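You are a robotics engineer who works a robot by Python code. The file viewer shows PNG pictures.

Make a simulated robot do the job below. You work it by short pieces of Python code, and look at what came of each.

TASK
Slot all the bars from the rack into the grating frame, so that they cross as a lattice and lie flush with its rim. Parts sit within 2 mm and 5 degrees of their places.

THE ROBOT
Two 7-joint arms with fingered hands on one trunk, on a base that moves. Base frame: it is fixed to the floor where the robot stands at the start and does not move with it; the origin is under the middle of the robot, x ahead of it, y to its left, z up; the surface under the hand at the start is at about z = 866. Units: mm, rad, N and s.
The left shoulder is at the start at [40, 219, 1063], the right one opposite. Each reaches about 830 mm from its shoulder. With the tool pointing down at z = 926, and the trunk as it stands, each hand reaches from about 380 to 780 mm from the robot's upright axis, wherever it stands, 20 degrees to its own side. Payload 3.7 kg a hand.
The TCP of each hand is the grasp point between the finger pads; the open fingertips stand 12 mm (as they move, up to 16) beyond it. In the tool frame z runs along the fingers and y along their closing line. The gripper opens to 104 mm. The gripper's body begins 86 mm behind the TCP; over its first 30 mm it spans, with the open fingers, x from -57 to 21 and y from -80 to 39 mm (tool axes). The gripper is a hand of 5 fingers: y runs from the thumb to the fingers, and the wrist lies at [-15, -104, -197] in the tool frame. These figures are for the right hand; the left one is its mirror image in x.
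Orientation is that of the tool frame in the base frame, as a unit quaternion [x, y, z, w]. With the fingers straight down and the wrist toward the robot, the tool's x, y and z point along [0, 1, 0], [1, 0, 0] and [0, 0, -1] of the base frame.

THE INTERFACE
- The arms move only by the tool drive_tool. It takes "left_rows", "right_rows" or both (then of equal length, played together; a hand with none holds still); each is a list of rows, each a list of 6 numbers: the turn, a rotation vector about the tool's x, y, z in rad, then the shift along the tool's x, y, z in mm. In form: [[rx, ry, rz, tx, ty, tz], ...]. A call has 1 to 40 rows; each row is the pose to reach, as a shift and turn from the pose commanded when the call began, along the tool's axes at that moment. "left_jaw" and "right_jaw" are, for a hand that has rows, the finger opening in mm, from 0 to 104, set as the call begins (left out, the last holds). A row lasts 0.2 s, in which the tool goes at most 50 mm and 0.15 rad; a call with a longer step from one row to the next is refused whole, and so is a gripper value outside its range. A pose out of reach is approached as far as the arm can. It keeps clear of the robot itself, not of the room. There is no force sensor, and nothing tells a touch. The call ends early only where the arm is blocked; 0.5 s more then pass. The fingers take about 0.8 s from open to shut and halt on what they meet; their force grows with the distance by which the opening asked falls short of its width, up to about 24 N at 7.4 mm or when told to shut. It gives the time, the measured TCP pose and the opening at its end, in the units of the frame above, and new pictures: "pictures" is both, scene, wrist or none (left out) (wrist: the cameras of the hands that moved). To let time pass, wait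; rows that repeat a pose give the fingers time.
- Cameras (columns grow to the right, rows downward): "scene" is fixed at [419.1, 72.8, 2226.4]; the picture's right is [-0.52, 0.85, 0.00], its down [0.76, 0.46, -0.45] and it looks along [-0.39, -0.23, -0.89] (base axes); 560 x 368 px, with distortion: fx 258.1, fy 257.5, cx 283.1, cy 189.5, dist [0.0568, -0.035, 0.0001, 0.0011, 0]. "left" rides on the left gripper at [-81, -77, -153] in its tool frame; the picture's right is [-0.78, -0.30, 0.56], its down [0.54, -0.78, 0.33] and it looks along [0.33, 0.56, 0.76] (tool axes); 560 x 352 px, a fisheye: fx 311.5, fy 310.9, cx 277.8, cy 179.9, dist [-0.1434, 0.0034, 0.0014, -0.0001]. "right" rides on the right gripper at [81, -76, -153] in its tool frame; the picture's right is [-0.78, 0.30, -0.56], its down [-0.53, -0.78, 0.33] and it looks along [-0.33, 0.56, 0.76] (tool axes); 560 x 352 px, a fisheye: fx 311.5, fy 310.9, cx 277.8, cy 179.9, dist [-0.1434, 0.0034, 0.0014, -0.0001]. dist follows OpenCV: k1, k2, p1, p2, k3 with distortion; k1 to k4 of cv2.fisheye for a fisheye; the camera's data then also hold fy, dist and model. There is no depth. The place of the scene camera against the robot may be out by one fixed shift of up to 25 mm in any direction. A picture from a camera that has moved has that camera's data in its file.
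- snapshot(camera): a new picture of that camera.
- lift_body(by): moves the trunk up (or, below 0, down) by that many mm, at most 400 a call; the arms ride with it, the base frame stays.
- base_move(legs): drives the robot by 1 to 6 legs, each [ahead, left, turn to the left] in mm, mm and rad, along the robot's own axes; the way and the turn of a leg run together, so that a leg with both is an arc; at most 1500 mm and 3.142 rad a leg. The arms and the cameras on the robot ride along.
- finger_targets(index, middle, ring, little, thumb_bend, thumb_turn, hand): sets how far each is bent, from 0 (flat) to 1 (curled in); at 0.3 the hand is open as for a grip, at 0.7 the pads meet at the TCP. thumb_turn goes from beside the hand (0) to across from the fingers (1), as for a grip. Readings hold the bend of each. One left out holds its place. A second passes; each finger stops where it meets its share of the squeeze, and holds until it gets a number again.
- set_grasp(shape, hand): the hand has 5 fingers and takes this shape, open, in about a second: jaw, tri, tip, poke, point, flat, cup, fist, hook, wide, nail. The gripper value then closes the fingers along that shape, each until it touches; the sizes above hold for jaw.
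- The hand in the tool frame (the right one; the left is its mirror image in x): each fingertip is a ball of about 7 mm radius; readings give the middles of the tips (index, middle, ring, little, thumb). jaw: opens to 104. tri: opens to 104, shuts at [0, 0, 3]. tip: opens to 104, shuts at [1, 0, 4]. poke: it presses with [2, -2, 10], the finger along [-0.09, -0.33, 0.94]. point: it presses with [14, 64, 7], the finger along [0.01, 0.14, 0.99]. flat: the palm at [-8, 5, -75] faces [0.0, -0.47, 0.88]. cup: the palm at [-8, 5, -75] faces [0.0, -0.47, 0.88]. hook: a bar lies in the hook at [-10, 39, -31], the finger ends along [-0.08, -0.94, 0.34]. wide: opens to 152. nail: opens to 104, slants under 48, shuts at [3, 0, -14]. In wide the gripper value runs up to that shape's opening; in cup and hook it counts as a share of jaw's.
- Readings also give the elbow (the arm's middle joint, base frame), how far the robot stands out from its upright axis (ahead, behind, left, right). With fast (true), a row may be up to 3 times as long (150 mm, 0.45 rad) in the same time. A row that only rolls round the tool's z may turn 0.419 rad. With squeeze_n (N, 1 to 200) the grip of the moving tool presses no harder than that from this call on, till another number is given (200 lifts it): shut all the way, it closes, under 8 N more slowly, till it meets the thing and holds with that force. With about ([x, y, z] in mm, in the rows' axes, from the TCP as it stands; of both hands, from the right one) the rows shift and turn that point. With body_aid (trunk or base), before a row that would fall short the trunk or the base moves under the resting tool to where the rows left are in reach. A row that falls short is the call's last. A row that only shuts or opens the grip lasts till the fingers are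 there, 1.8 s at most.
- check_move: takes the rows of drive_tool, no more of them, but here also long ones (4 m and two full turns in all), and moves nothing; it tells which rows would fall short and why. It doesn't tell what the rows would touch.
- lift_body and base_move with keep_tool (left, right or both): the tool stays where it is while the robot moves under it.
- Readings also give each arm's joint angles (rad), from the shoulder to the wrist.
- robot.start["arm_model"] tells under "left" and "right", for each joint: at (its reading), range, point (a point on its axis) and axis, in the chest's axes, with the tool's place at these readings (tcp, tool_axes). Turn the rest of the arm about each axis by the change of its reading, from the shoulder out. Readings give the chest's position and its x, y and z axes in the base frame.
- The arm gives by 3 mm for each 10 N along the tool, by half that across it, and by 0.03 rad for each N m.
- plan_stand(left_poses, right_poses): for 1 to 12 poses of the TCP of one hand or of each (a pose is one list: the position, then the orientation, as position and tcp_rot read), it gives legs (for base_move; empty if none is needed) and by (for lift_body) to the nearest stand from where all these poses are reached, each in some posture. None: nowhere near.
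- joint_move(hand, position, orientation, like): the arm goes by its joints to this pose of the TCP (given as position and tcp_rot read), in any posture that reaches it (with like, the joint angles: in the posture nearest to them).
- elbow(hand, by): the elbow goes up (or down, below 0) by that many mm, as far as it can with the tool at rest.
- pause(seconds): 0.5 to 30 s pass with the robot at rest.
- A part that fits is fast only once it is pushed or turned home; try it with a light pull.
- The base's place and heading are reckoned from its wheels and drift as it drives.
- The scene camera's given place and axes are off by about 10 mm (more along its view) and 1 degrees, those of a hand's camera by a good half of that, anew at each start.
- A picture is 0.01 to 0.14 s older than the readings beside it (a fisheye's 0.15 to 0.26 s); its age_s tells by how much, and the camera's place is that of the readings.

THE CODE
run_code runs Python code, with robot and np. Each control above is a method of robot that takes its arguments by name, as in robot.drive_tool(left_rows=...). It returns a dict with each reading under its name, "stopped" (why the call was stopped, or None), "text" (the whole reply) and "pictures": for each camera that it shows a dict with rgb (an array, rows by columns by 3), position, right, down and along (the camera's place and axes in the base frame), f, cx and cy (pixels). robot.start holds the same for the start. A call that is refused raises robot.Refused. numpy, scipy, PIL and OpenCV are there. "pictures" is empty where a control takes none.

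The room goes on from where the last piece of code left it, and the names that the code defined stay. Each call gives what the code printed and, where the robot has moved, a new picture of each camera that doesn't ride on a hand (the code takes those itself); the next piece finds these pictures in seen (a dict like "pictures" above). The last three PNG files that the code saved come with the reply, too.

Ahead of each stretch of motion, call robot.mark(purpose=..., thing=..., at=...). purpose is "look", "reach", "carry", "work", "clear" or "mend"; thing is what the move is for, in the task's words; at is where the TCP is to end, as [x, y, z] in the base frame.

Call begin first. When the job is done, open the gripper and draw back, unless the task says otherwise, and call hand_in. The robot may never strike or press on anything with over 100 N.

Request:
begin()

```text
The code runs in /workdir/runs/start0.
t: 0.0
left_position: [412.3, 108.9, 1150.1]
left_tcp_rot: [0.707, 0.708, -0.001, -0.001]
left_finger_gap: 103.6
left_shape: jaw
left_bend: [0.3, 0.3, 0.3, 0.3, 0.3, 0.97]
left_fingertips: [[-6.1, 57.7, 2.4], [10.8, 58.6, 4.2], [28.1, 60.7, -0.9], [43.3, 56.8, -18.6], [0.3, -58.8, 2.2]]
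left_joint angles: [2.046, 0.569, -1.124, 1.84, 1.518, -1.95, 1.229]
left_elbow: [284.1, 373.7, 1197.9]
right_position: [420.2, -255.0, 1092.5]
right_tcp_rot: [0.707, 0.707, 0.0, 0.0]
right_finger_gap: 103.6
right_shape: jaw
right_bend: [0.3, 0.3, 0.3, 0.3, 0.3, 0.97]
right_fingertips: [[5.2, 57.9, 2.0], [-10.7, 59.1, 3.9], [-27.9, 59.0, -0.3], [-42.6, 57.3, -18.7], [-0.2, -58.8, 2.2]]
right_joint angles: [1.604, 0.927, -0.728, 2.014, -1.773, 2.007, -2.251]
right_elbow: [240.6, -465.0, 1086.5]
trunk travel left (down, up): [-300.0, 171.0]
robot x, y, heading: [-1.5, 1.2, -0.002]
stands out: [497.0, 398.0, 446.0, 544.0]
chest position: [0.5, -1.0, 1062.6]
chest axes: [[1.0, 0.0, -0.0014], [0.0, 1.0, 0.0007], [0.0014, -0.0007, 1.0]]
at 0 s; pictures: scene
```

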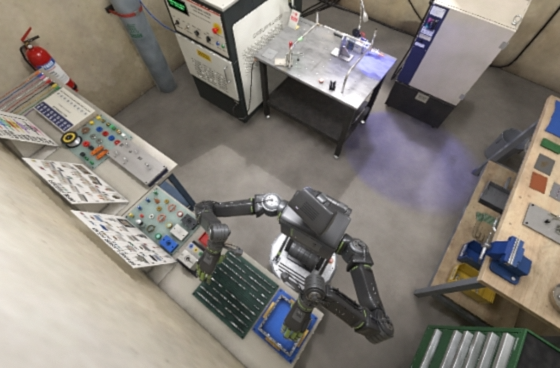

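```python
from PIL import Image
import cv2, json
print(robot.start.keys())
print(robot.start['arm_model'])
P={}
for c in ['scene','left','right']:
    r=robot.snapshot(camera=c)
    p=r['pictures'][c]; P[c]=p
    print(c,{k:v for k,v in p.items() if k!='rgb'})
im=Image.fromarray(P['scene']['rgb']).crop((170,220,350,368)).resize((1260,1036),Image.BICUBIC); im.save('s.png')
Image.fromarray(P['left']['rgb']).resize((1120,704),Image.BICUBIC).save('l.png')
Image.fromarray(P['right']['rgb']).resize((1120,704),Image.BICUBIC).save('r.png')
```

```text
dict_keys(['stopped', 'text', 't', 'left_position', 'left_tcp_rot', 'left_finger_gap', 'left_shape', 'left_bend', 'left_fingertips', 'left_joint angles', 'left_elbow', 'right_position', 'right_tcp_rot', 'right_finger_gap', 'right_shape', 'right_bend', 'right_fingertips', 'right_joint angles', 'right_elbow', 'trunk travel left (down, up)', 'robot x, y, heading', 'stands out', 'chest position', 'chest axes', 'pictures', 'arm_model'])
{'left': {'at': [2.045, 0.56845, -1.12329, 1.83888, 1.51931, -1.94901, 1.22924], 'range': [[-1.15192, 2.96706], [-0.40143, 2.56563], [-2.56563, 2.56563], [0.03491, 2.51327], [-2.86234, 2.86234], [-2.00713, 2.00713], [-3.00197, 3.00197]], 'point': [[38.5, 151.3, 0.5], [38.5, 219.9, 0.5], [109.8, 271.1, 37.2], [280.8, 375.5, 134.9], [299.0, 299.9, 190.9], [304.3, 125.7, 287.2], [337.5, 125.7, 243.3]], 'axis': [[0.0, -1.0, 0.0007], [-0.4579, 0.0006, 0.889], [-0.7492, -0.5386, -0.3855], [0.6199, -0.3651, -0.6946], [-0.0267, 0.8749, -0.4836], [-0.7513, -0.3367, -0.5676], [-0.603, 0.0006, 0.7978]], 'slides': [False, False, False, False, False, False, False], 'tcp': [409.1, 110.6, 90.1], 'tool_axes': [[-0.0011, 1.0, -0.0015], [1.0, 0.0011, 0.0015], [0.0015, -0.0015, -1.0]]}, 'right': {'at': [1.60396, 0.92694,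 -0.72798, 2.01428, -1.77256, 2.00765, -2.252], 'range': [[-1.15192, 2.96706], [-0.40143, 2.56563], [-2.56563, 2.56563], [0.03491, 2.51327], [-2.86234, 2.86234], [-2.00713, 2.00713], [-3.00197, 3.00197]], 'point': [[38.5, -149.9, 0.7], [38.5, -218.4, 0.8], [95.6, -294.5, 2.8], [238.9, -464.1, 22.8], [272.8, -409.1, 93.6], [312.6, -268.9, 229.2], [345.8, -268.9, 185.3]], 'axis': [[0.0, -1.0, 0.0007], [0.0345, -0.0007, -0.9994], [0.5999, -0.7998, 0.0213], [-0.6197, -0.4476, 0.6447], [0.1998, 0.7044, 0.6811], [-0.6194, 0.6294, -0.4692], [0.6034, -0.0007, -0.7975]], 'slides': [False, False, False, False, False, False, False], 'tcp': [417.4, -254.1, 32.1], 'tool_axes': [[0.0001, 1.0, -0.0009], [1.0, -0.0001, 0.002], [0.002, -0.0009, -1.0]]}}
scene {'position': array([ 419.1,   72.8, 2226.4]), 'right': array([-0.519 ,  0.8548,  0.    ]), 'down': array([ 0.7625,  0.463 , -0.4519]), 'along': array([-0.3863, -0.2345, -0.8921]), 'f': 258.1, 'cx': 283.1, 'cy': 189.5, 'fy': 257.5, 'dist': array([ 0.0568, -0.035 ,  0.0001,  0.0011,  0.    ]), 'model': 'radial', 'age_s': 0.12}
left {'position': array([ 335.6,   27. , 1304.1]), 'right': array([-0.2955, -0.7765, -0.5566]), 'down': array([-0.7772,  0.5341, -0.3326]), 'along': array([ 0.5555,  0.3344, -0.7613]), 'f': 311.5, 'cx': 277.8, 'cy': 179.9, 'fy': 310.9, 'dist': array([-1.434e-01,  3.400e-03,  1.400e-03, -1.000e-04]), 'model': 'fisheye', 'age_s': 0.168}
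right {'position': array([ 344.2, -174.2, 1244. ]), 'right': array([ 0.2966, -0.7764,  0.5561]), 'down': array([-0.7779, -0.5341, -0.3309]), 'along': array([ 0.554 , -0.3344, -0.7625]), 'f': 311.5, 'cx': 277.8, 'cy': 179.9, 'fy': 310.9, 'dist': array([-1.434e-01,  3.400e-03,  1.400e-03, -1.000e-04]), 'model': 'fisheye', 'age_s': 0.168}
at 0 s; pictures: s.png, l.png, r.png
```

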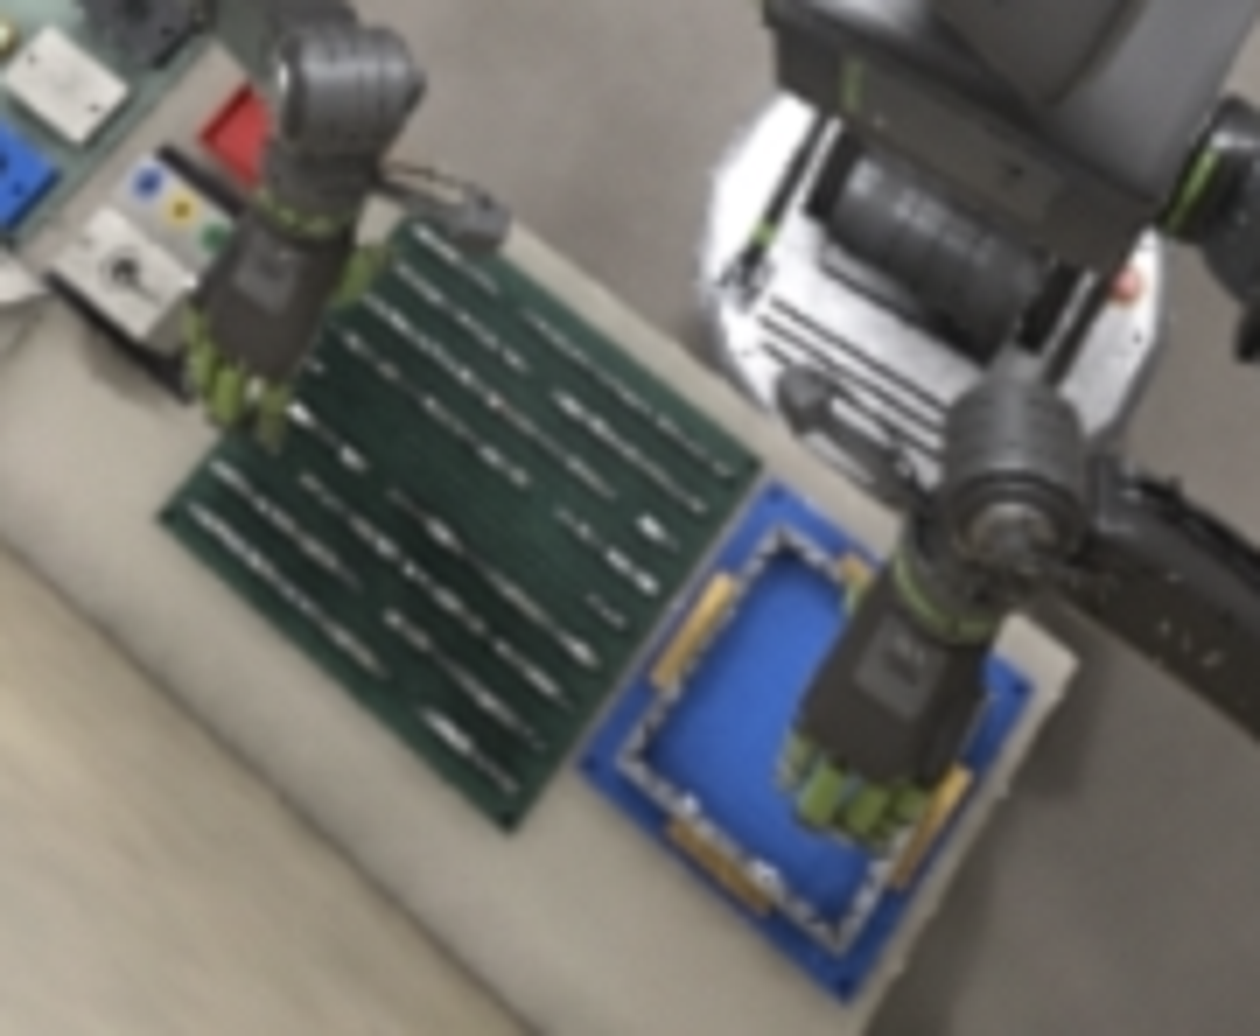

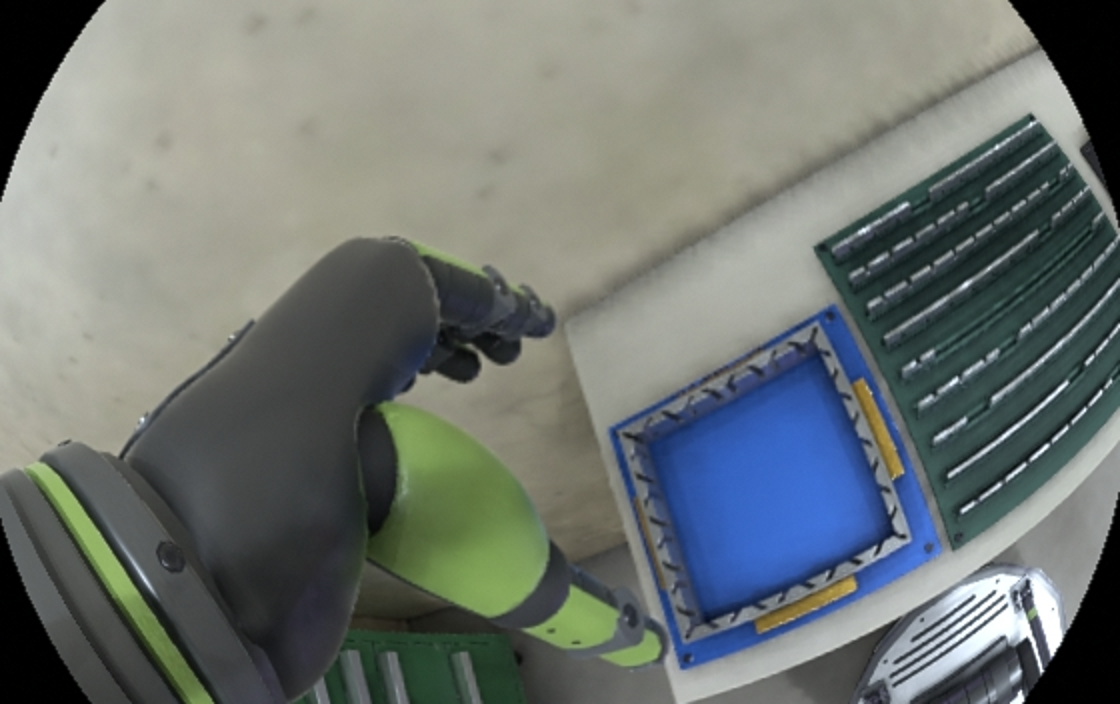

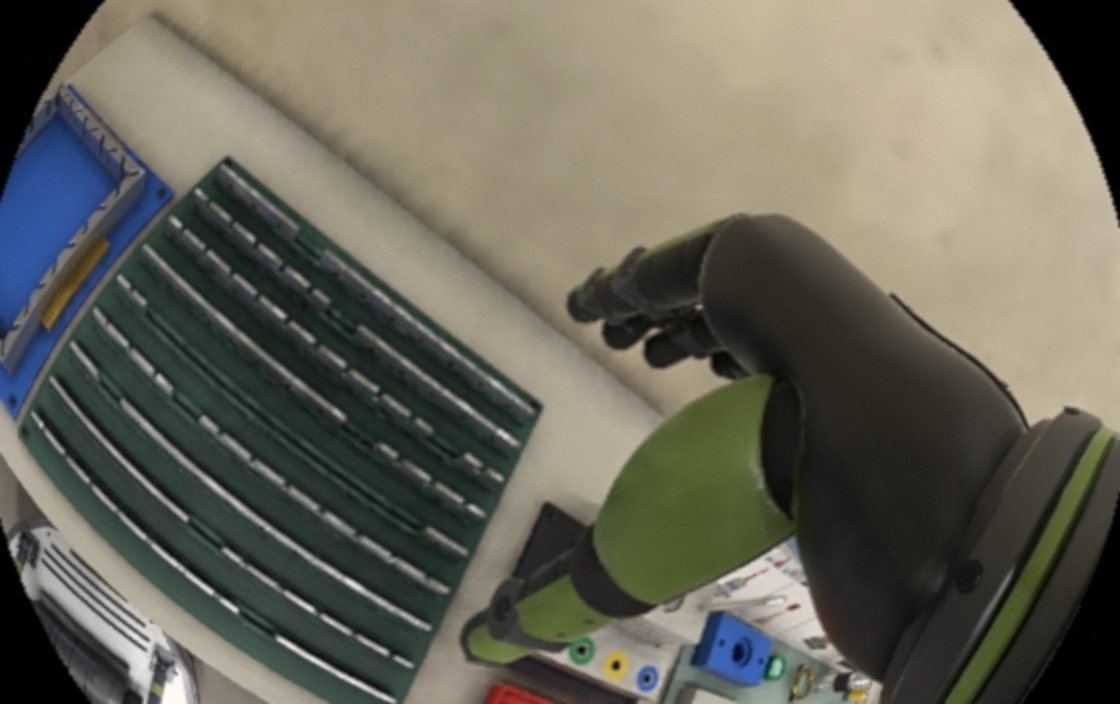

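```python
import time
from scipy.spatial.transform import Rotation as Rot
def proj(p, X):
    X=np.asarray(X,float); d=X-p['position']
    x=d@p['right']; y=d@p['down']; z=d@p['along']
    k=p['dist']
    if p['model']=='fisheye':
        r=np.hypot(x,y); th=np.arctan2(r,z)
        td=th*(1+k[0]*th**2+k[1]*th**4+k[2]*th**6+k[3]*th**8)
        s=td/np.maximum(r,1e-9)
        return np.stack([p['cx']+p['f']*x*s,p['cy']+p['fy']*y*s],-1)
    a=x/z;b=y/z;r2=a*a+b*b
    rad=1+k[0]*r2+k[1]*r2**2+k[4]*r2**3
    xa=a*rad+2*k[2]*a*b+k[3]*(r2+2*a*a); yb=b*rad+k[2]*(r2+2*b*b)+2*k[3]*a*b
    return np.stack([p['cx']+p['f']*xa,p['cy']+p['fy']*yb],-1)
def ray(p,uv):
    uv=np.asarray(uv,float); k=p['dist']
    a=(uv[...,0]-p['cx'])/p['f']; b=(uv[...,1]-p['cy'])/p['fy']
    if p['model']=='fisheye':
        td=np.hypot(a,b); th=td.copy()
        for i in range(20):
            f=th*(1+k[0]*th**2+k[1]*th**4+k[2]*th**6+k[3]*th**8)-td
            df=1+3*k[0]*th**2+5*k[1]*th**4+7*k[2]*th**6+9*k[3]*th**8
            th=th-f/df
        s=np.sin(th)/np.maximum(td,1e-9)
        v=np.stack([a*s,b*s,np.cos(th)],-1)
    else:
        u=cv2.undistortPoints(uv.reshape(-1,1,2),np.array([[p['f'],0,p['cx']],[0,p['fy'],p['cy']],[0,0,1]]),np.array(k)).reshape(uv.shape)
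        v=np.concatenate([u,np.ones(u.shape[:-1]+(1,))],-1); v/=np.linalg.norm(v,axis=-1,keepdims=True)
    return v@np.array([p['right'],p['down'],p['along']])
def onz(p,uv,z):
    d=ray(p,uv); t=(z-p['position'][2])/d[...,2]
    return p['position']+d*t[...,None]
def ortho(p,xr,yr,z,s=3,grid=20,rgb=None):
    # picture: up=+x, left=+y
    xs=np.arange(xr[1],xr[0],-1/s); ys=np.arange(yr[1],yr[0],-1/s)
    Y,X=np.meshgrid(ys,xs)
    uv=proj(p,np.stack([X,Y,np.full_like(X,z)],-1)).astype(np.float32)
    im=cv2.remap(p['rgb'] if rgb is None else rgb,uv[...,0],uv[...,1],cv2.INTER_CUBIC)
    im=np.ascontiguousarray(im)
    if grid:
        for x in range(int(np.ceil(xr[0]/grid))*grid,int(xr[1]),grid):
            v=int((xr[1]-x)*s); cv2.line(im,(0,v),(8,v),(255,255,0),1); cv2.putText(im,str(x),(10,v+4),cv2.FONT_HERSHEY_SIMPLEX,0.4,(255,255,0),1)
        for y in range(int(np.ceil(yr[0]/grid))*grid,int(yr[1]),grid):
            u=int((yr[1]-y)*s); cv2.line(im,(u,0),(u,8),(255,255,0),1); cv2.putText(im,str(y),(u-14,20),cv2.FONT_HERSHEY_SIMPLEX,0.4,(255,255,0),1)
    return im
def save(im,n): Image.fromarray(im).save(n)
def avg(c,n=8):
    ps=[robot.snapshot(camera=c)['pictures'][c] for i in range(n)]
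    p=dict(ps[-1]); p['rgb']=np.mean([q['rgb'].astype(float) for q in ps],0).round().astype(np.uint8)
    print('noise',np.std(ps[0]['rgb'].astype(float)-ps[1]['rgb']))
    return p
for c in ['scene','left','right']: P[c]=avg(c)
save(ortho(P['left'],(200,620),(-300,300),890,2.5),'l.png')
save(ortho(P['right'],(200,620),(-300,300),890,2.5),'r.png')
save(ortho(P['scene'],(200,620),(-300,300),890,2.5),'s.png')
```

```text
noise 1.0938225755452888
noise 5.2873041817848385
noise 4.372408493512732
at 0 s; pictures: l.png, r.png, s.png
```

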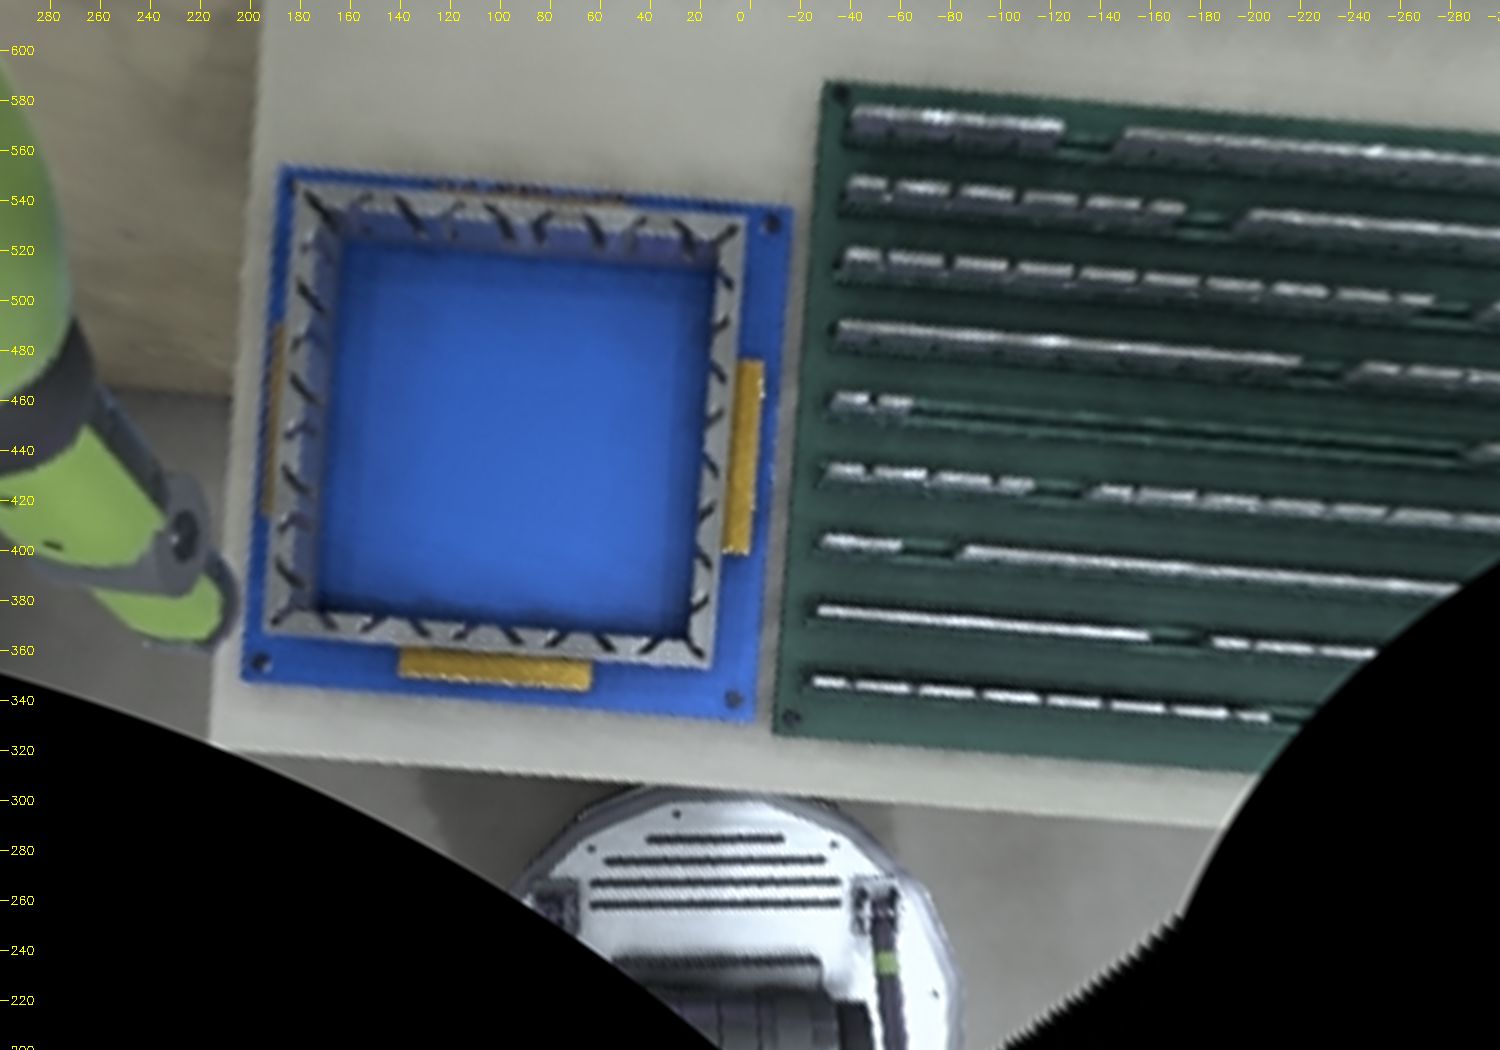

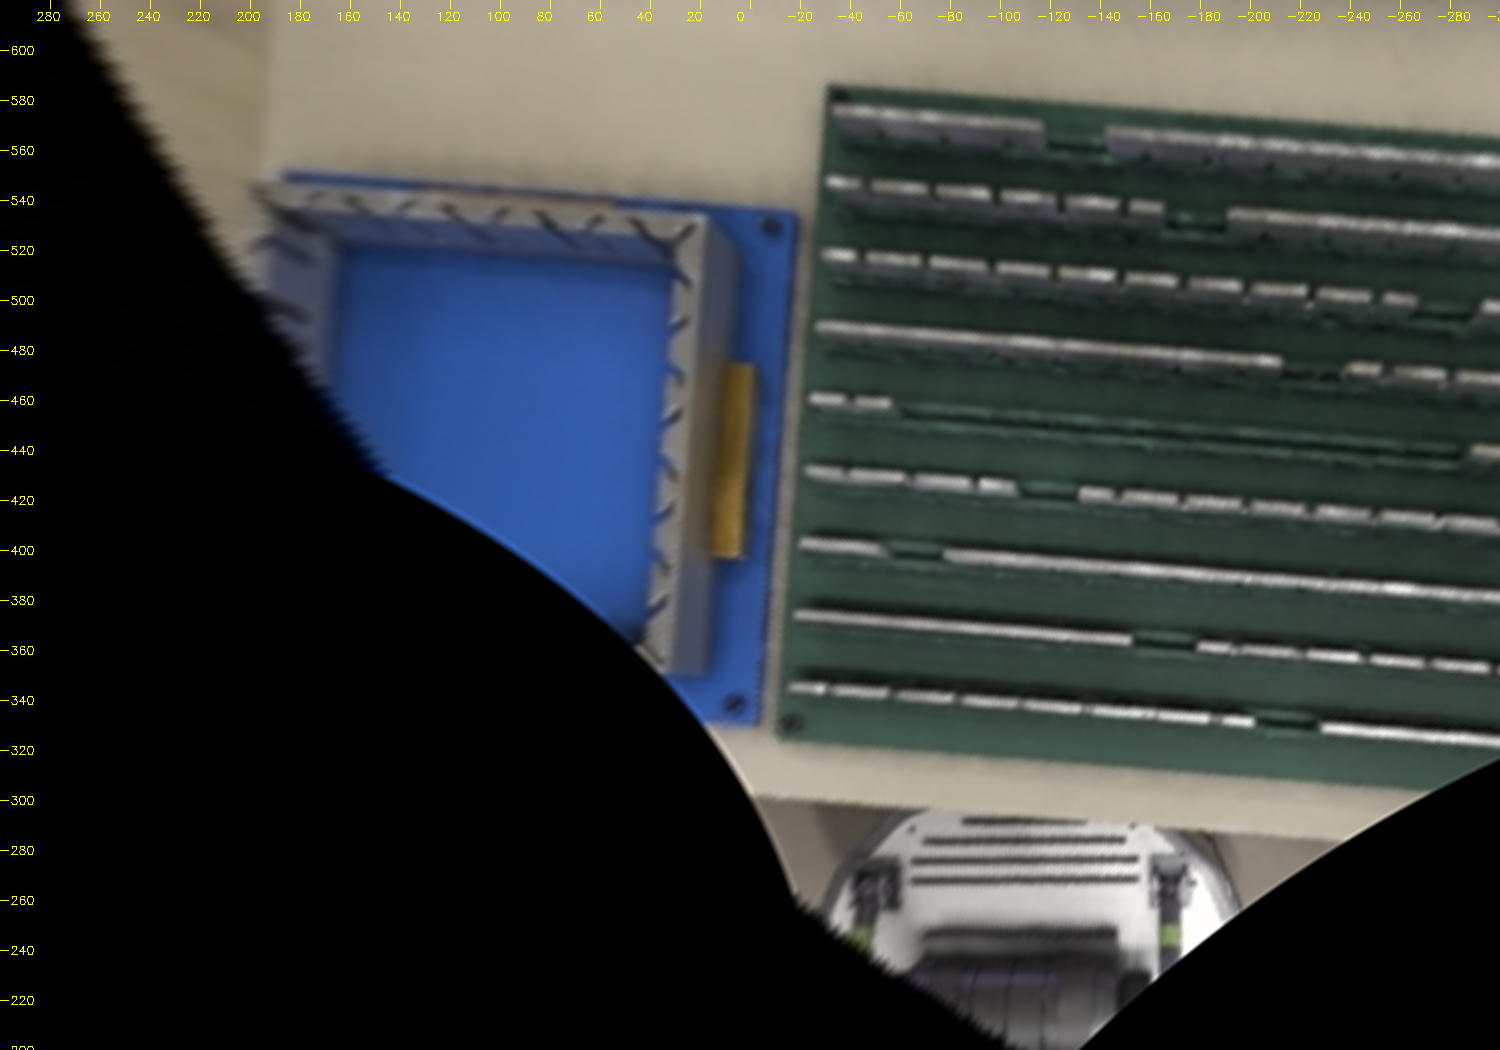

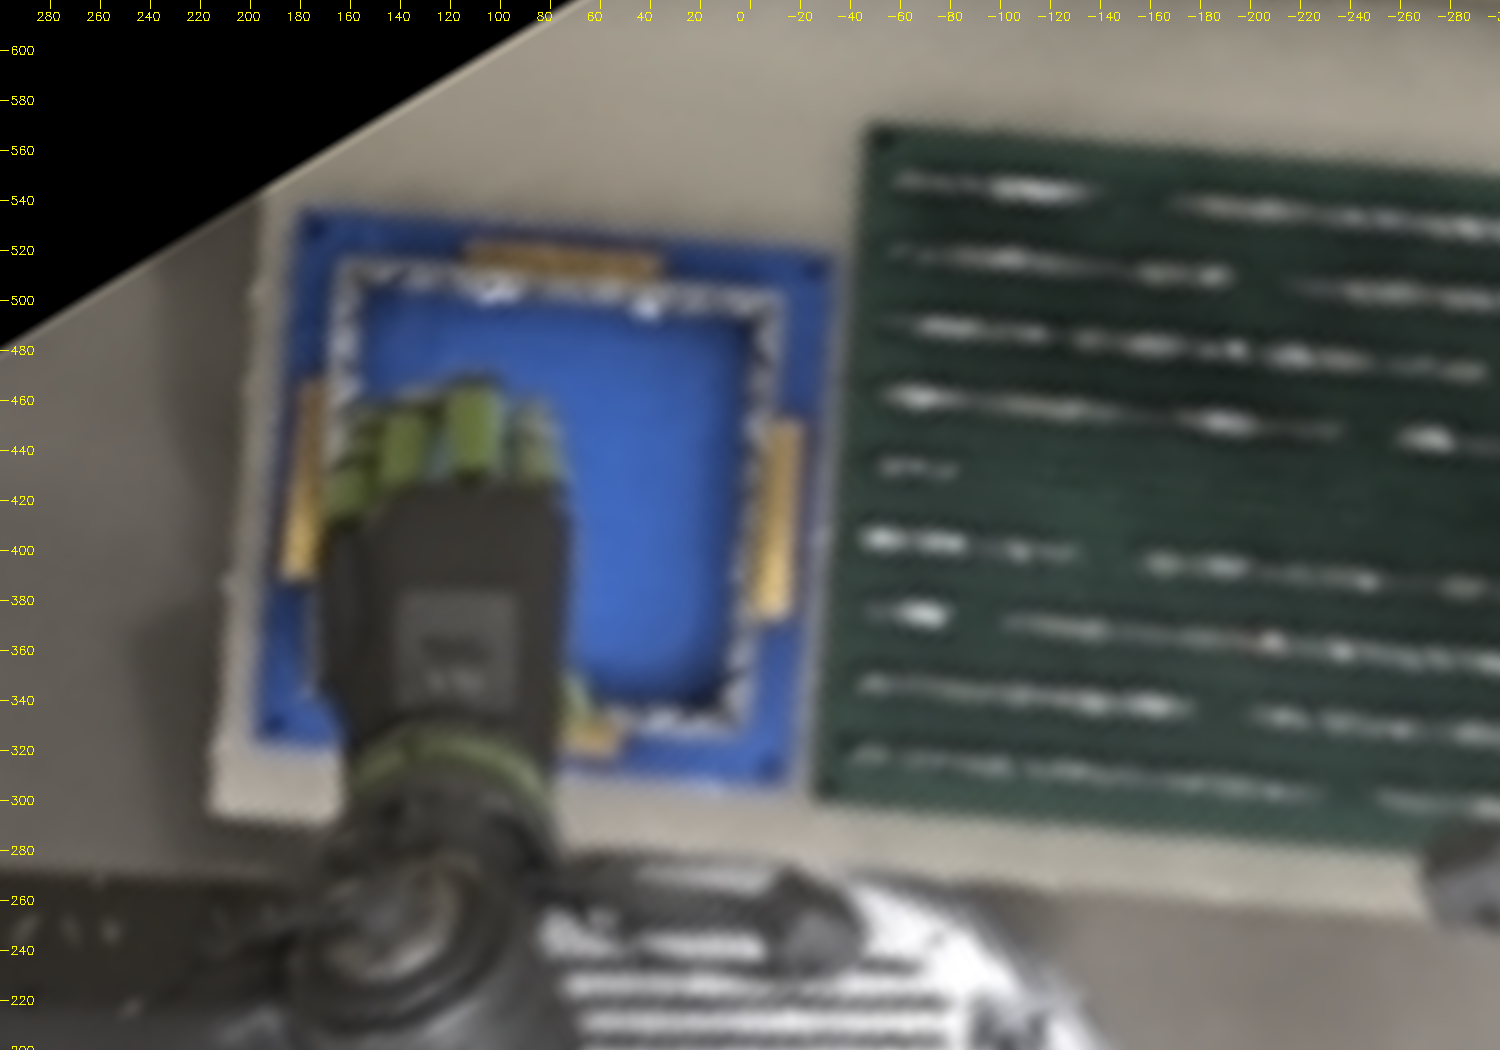

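```python
for c in ['left','right']: P[c]=avg(c,24)
save(ortho(P['right'],(290,600),(-400,0),902,3.6),'r.png')
save(ortho(P['left'],(320,560),(-30,220),915,5),'l.png')
Image.fromarray(P['right']['rgb']).crop((0,60,290,352)).resize((1305,1314),Image.BICUBIC).save('r2.png')
```

```text
noise 3.205465831446798
noise 4.157289647241023
at 0 s; pictures: r.png, l.png, r2.png
```

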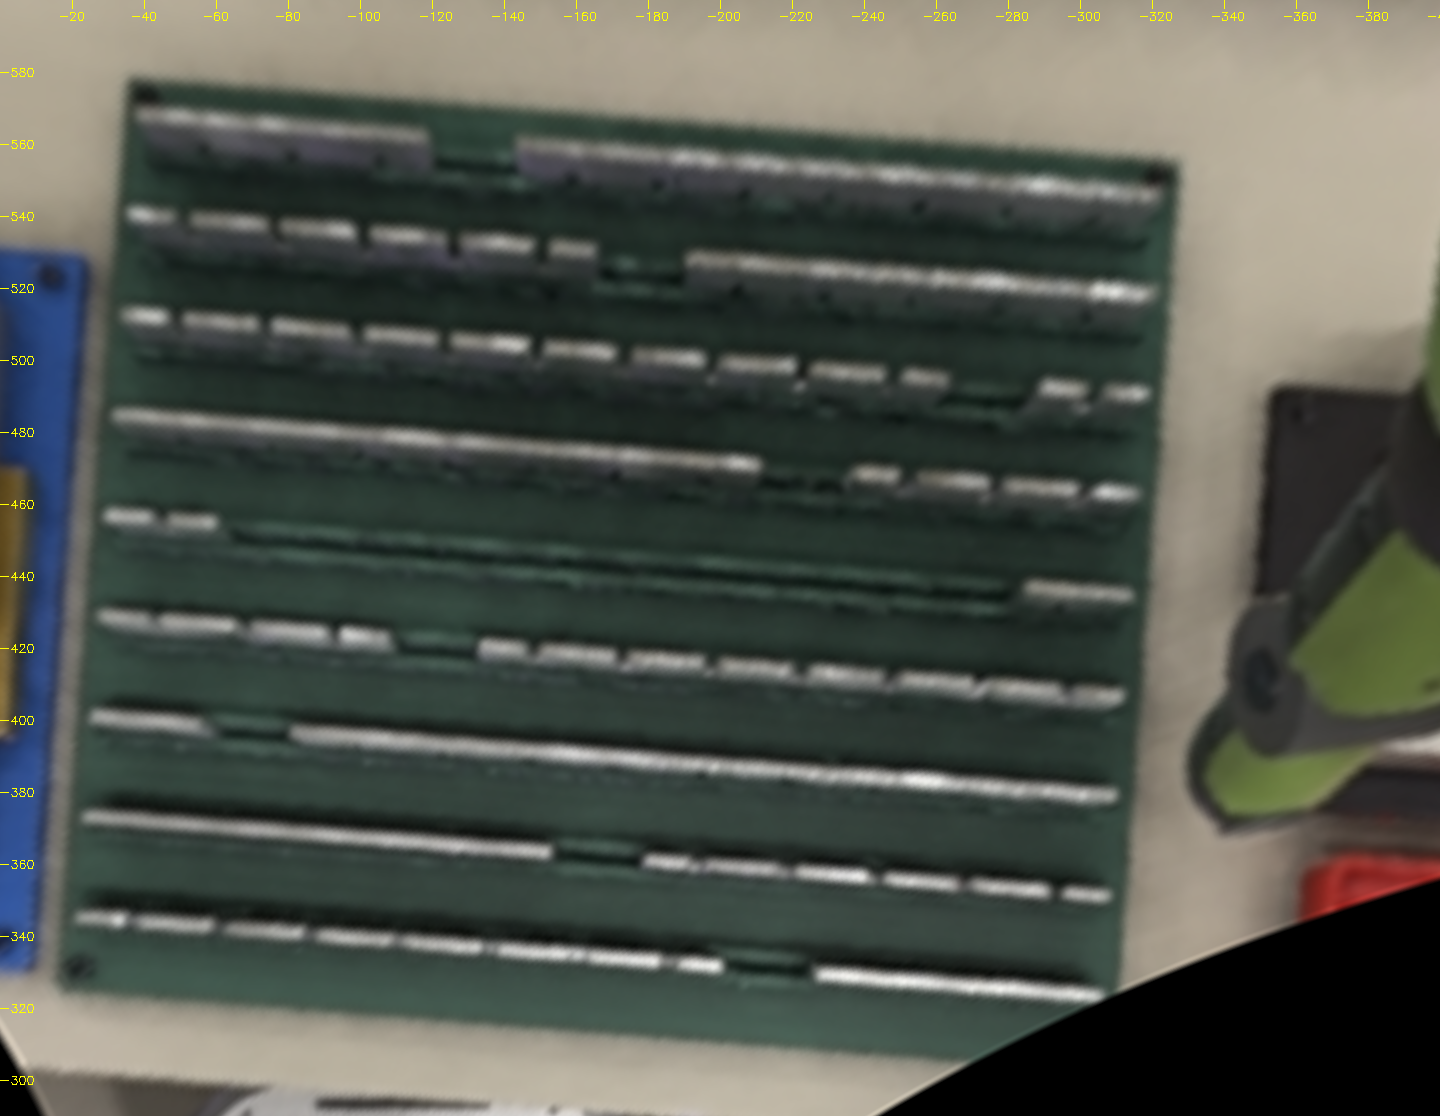

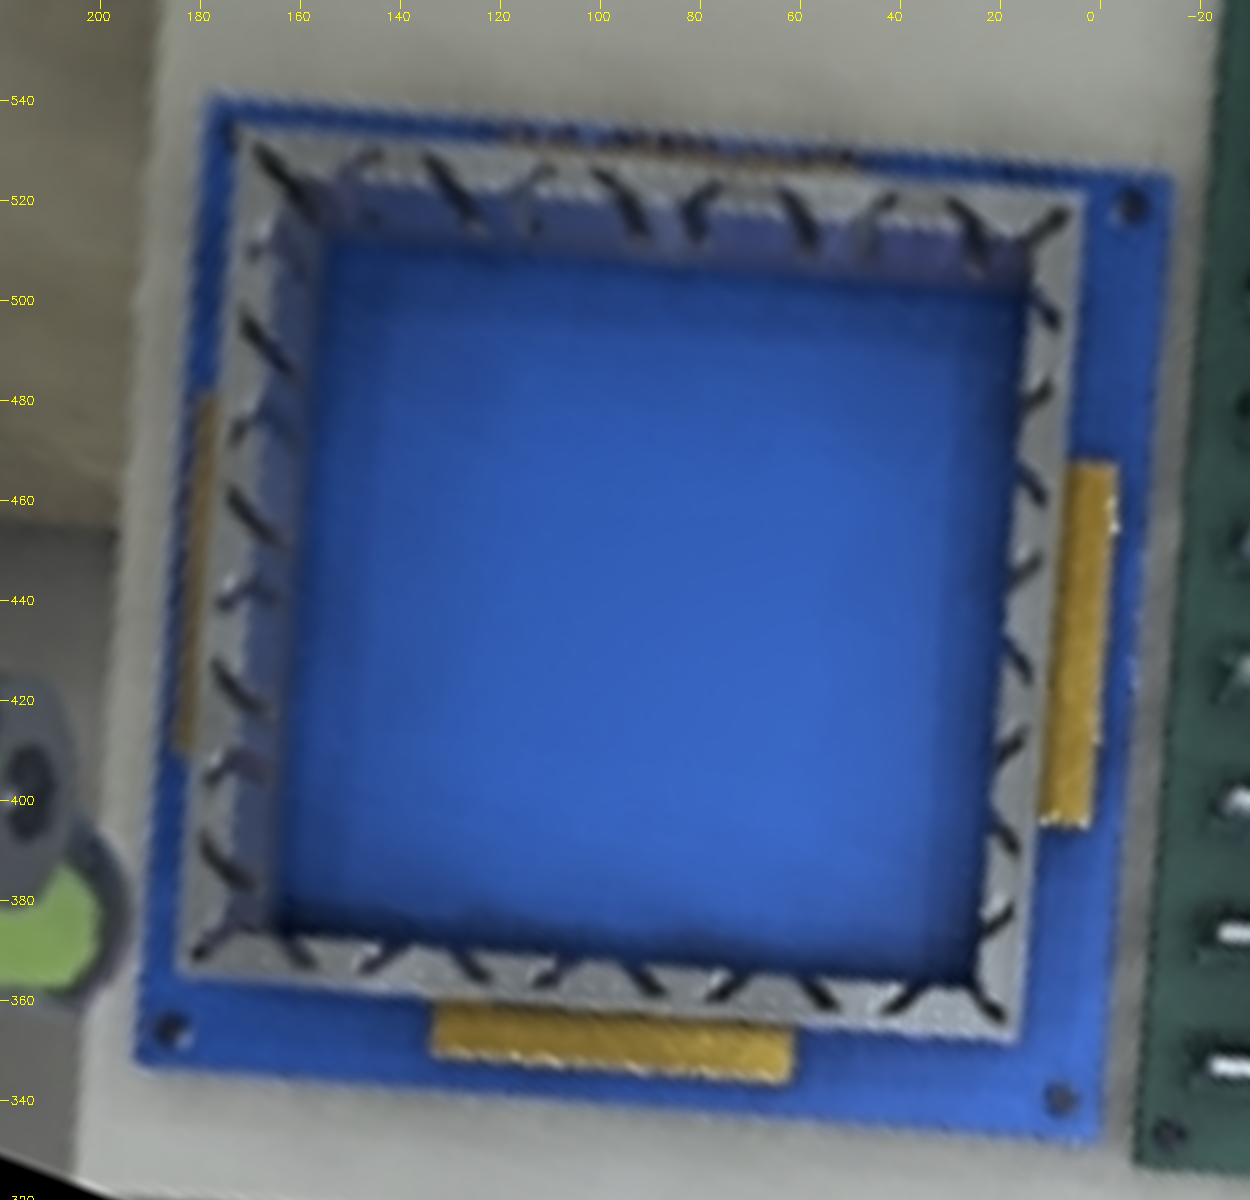

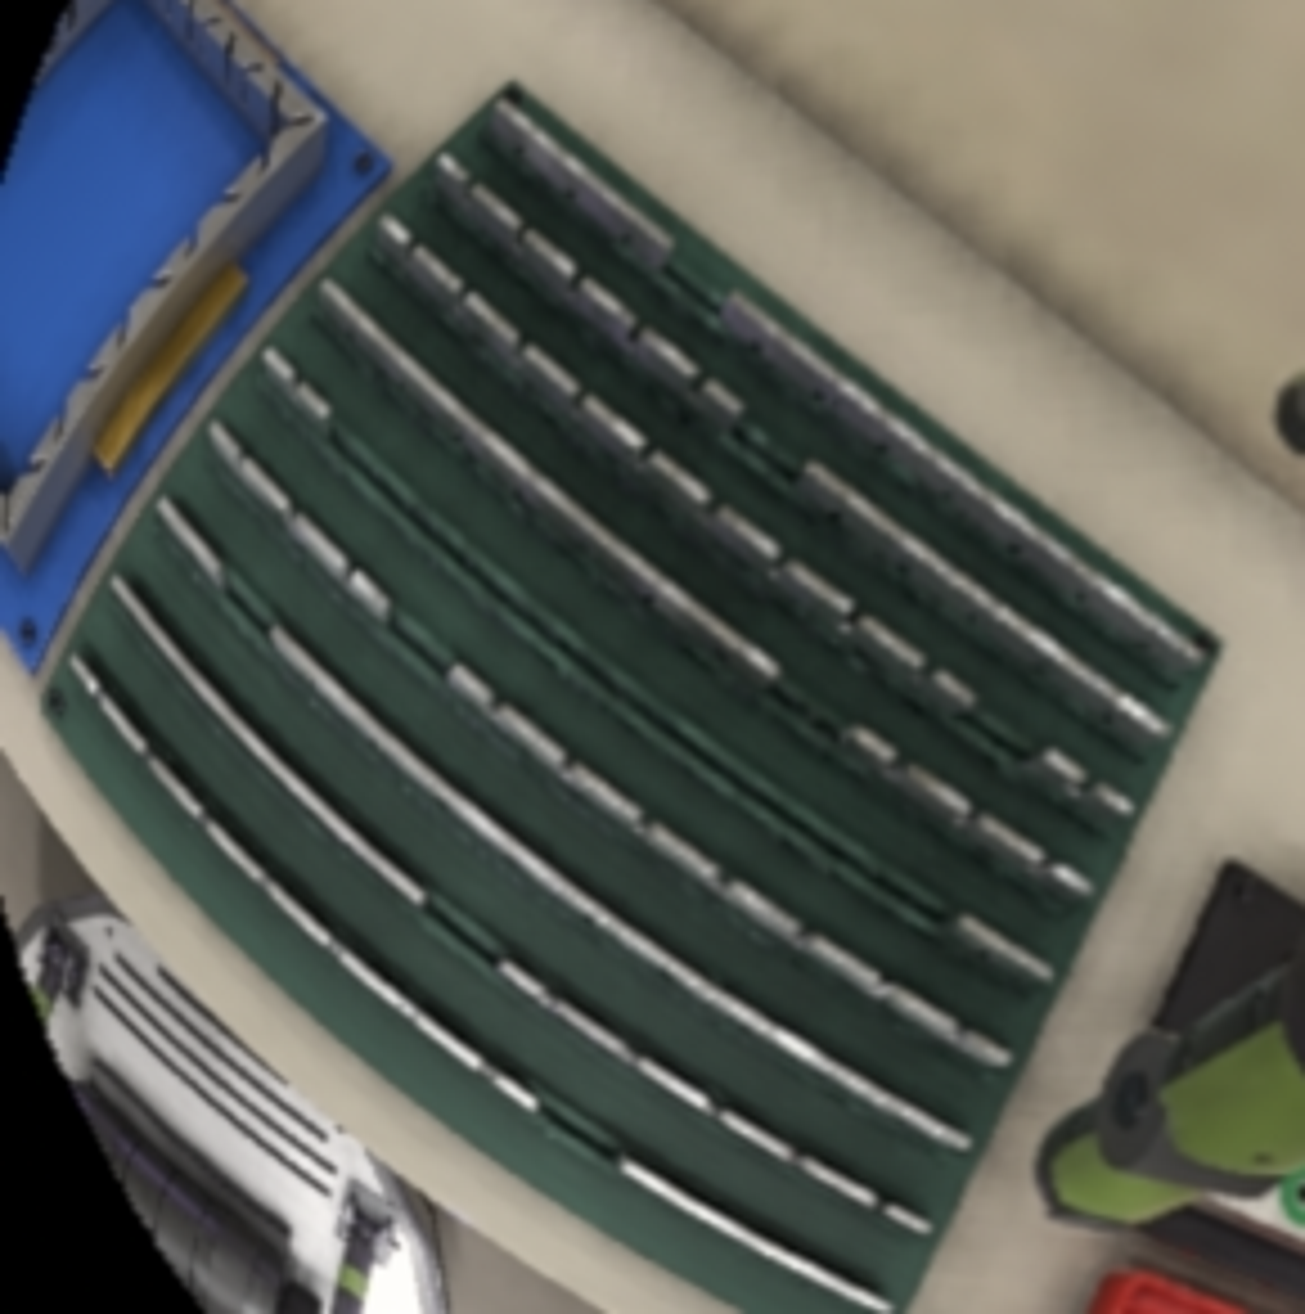

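```python
from scipy.optimize import least_squares
AM=robot.start['arm_model']
def fk(h,q,chest=np.array([0.5,-1,1062.6]),full=False):
    m=AM[h]; T=np.eye(4); pts=[]
    for i in range(7):
        a=np.array(m['axis'][i]); a=a/np.linalg.norm(a); p=np.array(m['point'][i])
        pts.append(T[:3,:3]@p+T[:3,3]+chest)
        R=Rot.from_rotvec(a*(q[i]-m['at'][i])).as_matrix()
        A=np.eye(4);A[:3,:3]=R;A[:3,3]=p-R@p
        T=T@A
    pos=T[:3,:3]@np.array(m['tcp'])+T[:3,3]+chest
    R=T[:3,:3]@np.array(m['tool_axes']).T
    return (pos,R,np.array(pts)) if full else (pos,R)
R0=np.array([[0,1,0],[1,0,0],[0,0,-1.]]).T
def Rz(deg): return Rot.from_euler('z',deg,degrees=True).as_matrix()
def Rdown(yaw): return Rz(yaw)@R0
def ik(h,pos,R,q0,chest=np.array([0.5,-1,1062.6])):
    rg=np.array(AM[h]['range']); mid=rg.mean(1); half=(rg[:,1]-rg[:,0])/2
    def f(q):
        p,Rr=fk(h,q,chest)
        return np.r_[p-pos,300*Rot.from_matrix(Rr@R.T).as_rotvec(),0.5*((q-mid)/half)**3]
    s=least_squares(f,np.clip(q0,rg[:,0]+1e-3,rg[:,1]-1e-3),bounds=(rg[:,0],rg[:,1]))
    return s.x,np.linalg.norm(s.fun[:6]),np.min(np.minimum(s.x-rg[:,0],rg[:,1]-s.x))
np.set_printoptions(precision=3,suppress=True,linewidth=160)
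S=robot.start
for h in ['right','left']:
    q0=np.array(S[h+'_joint angles'])
    print(h,fk(h,q0)[0])
    for name,pos,yaw in [('rack nl',(345,-100,905),-4),('rack fl',(565,-80,905),-4),('rack fr',(545,-300,905),-4),('rack nr',(330,-270,905),-4),
        ('fr+45',(440,95,925),41),('fr+45a',(505,160,925),41),('fr+45b',(370,30,925),41),('fr-45',(440,95,925),-49),('fr-45a',(505,20,925),-49),('fr-45b',(380,170,925),-49),('fr135',(440,95,925),131)]:
        out=[]
        for dz in [0,100,170]:
            q,e,mg=ik(h,np.array(pos,float),Rdown(yaw),q0,np.array([0.5,-1,1062.6+dz]))
            out.append(f'e{e:.1f} m{mg:.2f}')
            if dz==0:qq=q
        print(name,out,qq)
```

```text
right [ 418.09  -255.059 1094.813]
rack nl ['e0.0 m0.02', 'e0.0 m0.04', 'e0.0 m0.13'] [ 2.067  0.611 -1.865  2.494 -1.933  1.483 -1.162]
rack fl ['e0.0 m0.74', 'e0.0 m0.65', 'e0.0 m0.50'] [ 1.819  0.47  -1.783  1.655 -1.989  1.269 -1.787]
rack fr ['e0.0 m0.72', 'e0.0 m0.67', 'e0.0 m0.53'] [ 1.689  1.066 -1.601  1.794 -1.98   1.19  -2.262]
rack nr ['e23.6 m0.00', 'e20.7 m0.00', 'e0.0 m0.02'] [ 2.72   1.366 -2.566  2.513 -1.897  1.246 -1.932]
fr+45 ['e0.0 m0.64', 'e0.0 m0.63', 'e0.0 m0.55'] [ 1.845  0.241 -1.68   1.801 -1.846  1.059 -2.159]
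fr+45a ['e0.0 m0.40', 'e0.0 m0.40', 'e0.0 m0.37'] [ 1.786  0.002 -1.663  1.354 -1.762  1.021 -2.391]
fr+45b ['e0.0 m0.33', 'e0.0 m0.32', 'e0.0 m0.38'] [ 1.872  0.457 -1.651  2.183 -1.901  1.139 -1.994]
fr-45 ['e0.0 m0.13', 'e0.0 m0.11', 'e0.0 m0.11'] [ 2.055 -0.276 -1.902  1.338 -1.454  1.719 -0.807]
fr-45a ['e0.0 m0.33', 'e0.0 m0.32', 'e0.0 m0.31'] [ 2.024 -0.074 -1.965  1.371 -1.556  1.65  -0.957]
fr-45b ['e18.7 m0.00', 'e19.6 m0.00', 'e19.0 m0.00'] [ 1.823 -0.401 -1.59   1.29  -1.709  2.007 -0.689]
fr135 ['e0.0 m0.00', 'e20.6 m0.00', 'e40.9 m0.00'] [ 2.172 -0.21  -2.55   1.086 -2.862 -1.258 -1.854]
left [ 409.615  110.076 1152.838]
rack nl ['e0.0 m0.36', 'e0.0 m0.34', 'e0.0 m0.34'] [ 2.016 -0.038 -1.75   2.01   1.298 -1.466  2.02 ]
rack fl ['e0.0 m0.45', 'e0.0 m0.45', 'e0.0 m0.43'] [ 1.684  0.052 -1.603  1.319  1.077 -1.351  1.264]
rack fr ['e65.7 m0.00', 'e67.0 m0.00', 'e72.3 m0.00'] [ 1.647 -0.401 -1.571  0.903  1.015 -1.265  1.312]
rack nr ['e35.1 m0.00', 'e33.8 m0.00', 'e28.4 m0.00'] [ 1.769 -0.401 -1.571  1.514  1.133 -1.608  1.836]
fr+45 ['e0.0 m0.41', 'e0.0 m0.38', 'e0.0 m0.32'] [ 2.134  0.349 -1.979  1.992  1.481 -1.601  2.258]
fr+45a ['e0.0 m0.40', 'e0.0 m0.40', 'e0.0 m0.39'] [ 2.009  0.538 -1.928  1.852  1.304 -1.609  1.979]
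fr+45b ['e0.0 m0.44', 'e0.0 m0.33', 'e0.0 m0.29'] [ 2.241  0.107 -1.942  2.054  1.682 -1.57   2.503]
fr-45 ['e0.0 m0.46', 'e0.0 m0.45', 'e0.0 m0.51'] [ 1.549  0.852 -1.339  2.054  1.431 -1.163  0.379]
fr-45a ['e0.0 m0.79', 'e0.0 m0.78', 'e0.0 m0.83'] [ 1.56   0.545 -1.368  1.726  1.381 -1.157  0.351]
fr-45b ['e0.0 m0.24', 'e0.0 m0.22', 'e0.0 m0.29'] [ 1.47   1.179 -1.223  2.278  1.546 -1.165  0.268]
fr135 ['e0.0 m0.00', 'e22.2 m0.00', 'e30.9 m0.00'] [ 2.267 -0.124 -2.563  1.308  2.627 -1.691  3.002]
at 0 s; pictures: none, as the robot has not moved
```

```python
poses=[((345,-110,905),-4),((565,-80,905),-4),((550,-235,905),-4),((490,-303,905),-4),((328,-265,905),-4),((357,-243,905),-4),((398,-42,905),-4),
 ((440,95,925),41),((378,170,925),41),((505,20,925),41),((515,160,925),-49),((368,30,925),-49),((378,170,925),-49),((505,20,925),-49),((515,160,925),41),((368,30,925),41)]
q0=np.array(S['right_joint angles'])
for dx,dy,dh in [(-40,60,0),(-60,60,0),(-60,120,0),(-40,120,0),(-80,120,0),(-40,180,0),(-60,180,0),(-20,180,0)]:
    out=[]
    for pos,yaw in poses:
        q,e,mg=ik('right',np.array(pos,float)-[dx,dy,0],Rdown(yaw),q0,np.array([0.5,-1,1062.6+60]))
        out.append(mg if e<1 else -e)
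    print(dx,dy,np.round(out,2))
pl=[list(p)+list(Rot.from_matrix(Rdown(y)).as_quat()) for p,y in poses[:5]+poses[8:15]]
print(robot.plan_stand(right_poses=pl))
for uv in [(425,328),(520,328),(415,294)]: print(uv,[onz(P['scene'],np.array(uv,float),z) for z in (0,800)])
```

```text
-40 60 [0.06 0.76 0.74 0.62 0.09 0.15 0.32 0.71 0.59 0.33 0.01 0.43 0.07 0.43 0.46 0.34]
-60 60 [ 0.13  0.79  0.69  0.59  0.15  0.22  0.39  0.63  0.59  0.25 -5.4   0.42  0.08  0.43  0.36  0.41]
-60 120 [0.12 0.8  0.51 0.38 0.26 0.31 0.33 0.53 0.58 0.11 0.2  0.44 0.24 0.46 0.33 0.35]
-40 120 [0.05 0.77 0.55 0.41 0.2  0.25 0.26 0.6  0.51 0.18 0.23 0.44 0.24 0.45 0.42 0.28]
-80 120 [0.2  0.83 0.46 0.35 0.33 0.38 0.41 0.46 0.66 0.04 0.16 0.44 0.25 0.47 0.23 0.43]
-40 180 [0.09 0.8  0.34 0.17 0.35 0.38 0.24 0.44 0.4  0.01 0.41 0.34 0.4  0.46 0.33 0.26]
-60 180 [ 0.16  0.75  0.3   0.15  0.41  0.44  0.32  0.38  0.48 -6.08  0.39  0.41  0.41  0.47  0.24  0.34]
-20 180 [0.03 0.77 0.38 0.2  0.3  0.32 0.17 0.48 0.33 0.07 0.41 0.27 0.39 0.45 0.41 0.19]
{'stopped': None, 'text': 'legs: [[0.0, 225.0, 0.0]]\nby: 0.0', 'legs': [[0.0, 225.0, 0.0]], 'by': 0.0, 'pictures': {}}
(425, 328) [array([-101.031,  995.632,    0.   ]), array([ 85.865, 664.036, 800.   ])]
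(520, 328) [array([-468.83 , 1600.573,    0.   ]), array([-149.775, 1051.607,  800.   ])]
(415, 294) [array([-292.55 ,  858.674,    0.   ]), array([-36.837, 576.29 , 800.   ])]
at 0 s; pictures: scene
```

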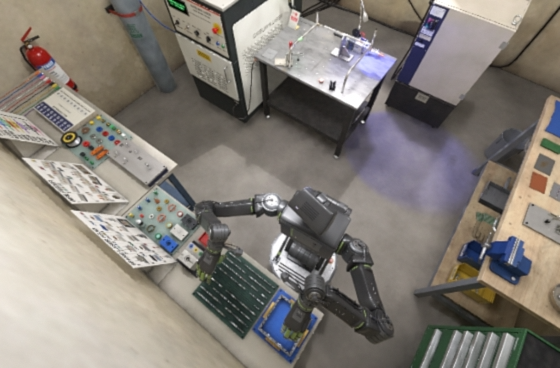

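```python
def Rq(q): return Rot.from_quat(q).as_matrix()
CMD={h:[np.array(S[h+'_position'],float),Rq(S[h+'_tcp_rot'])] for h in ['left','right']}
def rows_for(h,plist,base=None):
    p0,Rc=base or CMD[h]
    return [list(map(float,np.r_[Rot.from_matrix(Rc.T@R).as_rotvec(),Rc.T@(np.array(p,float)-p0)])) for p,R in plist]
for sh in [(-60,140),(-50,180)]:
  for grp in [poses[:7],poses[7:10]+poses[14:],poses[10:14]]:
    pl=[(np.array(p,float)-[sh[0],sh[1],0],Rdown(y)) for p,y in grp]
    r=robot.check_move(right_rows=rows_for('right',pl))
    print(sh,r['text'])
```

```text
(-60, 140) every row is in reach
right fingertips at the last pose, as now bent (base frame): [[515.0, -180.0, 903.0], [515.0, -197.0, 902.0], [514.0, -214.0, 906.0], [511.0, -229.0, 925.0], [398.0, -178.0, 904.0]]
(-60, 140) every row is in reach
right fingertips at the last pose, as now bent (base frame): [[467.0, -67.0, 923.0], [479.0, -79.0, 922.0], [490.0, -92.0, 926.0], [498.0, -105.0, 945.0], [383.0, -149.0, 924.0]]
(-60, 140) right hand would fall short: row 1, 3 (row 1: the arm would meet the other arm; short by 33.0 mm and 0.07 rad; another posture of the arm reaches the last pose; with body_aid the robot looks for a place from which the rows are in reach)
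right fingertips at the last pose, as now bent (base frame): [[607.0, -160.0, 923.0], [595.0, -172.0, 922.0], [582.0, -183.0, 926.0], [569.0, -191.0, 945.0], [525.0, -75.0, 924.0]]
(-50, 180) every row is in reach
right fingertips at the last pose, as now bent (base frame): [[505.0, -220.0, 903.0], [505.0, -237.0, 902.0], [504.0, -254.0, 906.0], [501.0, -269.0, 925.0], [388.0, -218.0, 904.0]]
(-50, 180) every row is in reach
right fingertips at the last pose, as now bent (base frame): [[457.0, -107.0, 923.0], [469.0, -119.0, 922.0], [480.0, -132.0, 926.0], [488.0, -145.0, 945.0], [373.0, -189.0, 924.0]]
(-50, 180) every row is in reach
right fingertips at the last pose, as now bent (base frame): [[597.0, -200.0, 923.0], [585.0, -212.0, 922.0], [572.0, -223.0, 926.0], [559.0, -231.0, 945.0], [515.0, -115.0, 924.0]]
at 0 s; pictures: scene
```

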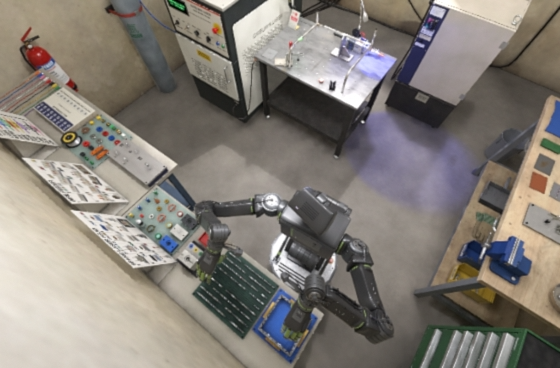

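```python
robot.mark(purpose='reach',thing='bars in the rack',at=[370,-95,1092])
r=robot.base_move(legs=[[-50,160,0]])
print(r['text'])
P0=dict(P)
P={c:avg(c,12) for c in ['left','right']}
save(cv2.resize(P['left']['rgb'],None,fx=2,fy=2,interpolation=cv2.INTER_CUBIC),'l.png')
save(cv2.resize(P['right']['rgb'],None,fx=2,fy=2,interpolation=cv2.INTER_CUBIC),'r.png')
```

```text
t: 2.0
left_position: [362.8, 266.2, 1151.1]
left_tcp_rot: [0.708, 0.706, -0.001, -0.001]
left_finger_gap: 103.6
left_shape: jaw
left_bend: [0.3, 0.3, 0.3, 0.3, 0.3, 0.97]
left_fingertips: [[-6.1, 57.7, 2.4], [10.8, 58.6, 4.2], [28.1, 60.7, -0.9], [43.3, 56.8, -18.6], [0.3, -58.8, 2.2]]
left_joint angles: [2.046, 0.569, -1.124, 1.838, 1.52, -1.95, 1.229]
left_elbow: [236.5, 534.3, 1195.6]
right_position: [370.2, -97.5, 1093.2]
right_tcp_rot: [0.709, 0.705, 0.0, -0.001]
right_finger_gap: 103.6
right_shape: jaw
right_bend: [0.3, 0.3, 0.3, 0.3, 0.3, 0.97]
right_fingertips: [[5.2, 57.9, 2.0], [-10.7, 59.1, 3.9], [-27.9, 59.0, -0.3], [-42.6, 57.3, -18.7], [-0.2, -58.8, 2.2]]
right_joint angles: [1.604, 0.929, -0.728, 2.014, -1.772, 2.007, -2.253]
right_elbow: [190.5, -305.7, 1083.0]
trunk travel left (down, up): [-300.0, 171.0]
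robot x, y, heading: [-49.2, 157.7, -0.001]
stands out: [496.0, 399.0, 446.0, 544.0]
chest position: [-48.6, 158.1, 1062.4]
chest axes: [[1.0, -0.004, -0.0012], [0.004, 1.0, 0.0005], [0.0012, -0.0005, 1.0]]
noise 1.385055043707008
noise 1.3707350718755758
at 2 s; pictures: scene, l.png, r.png
```

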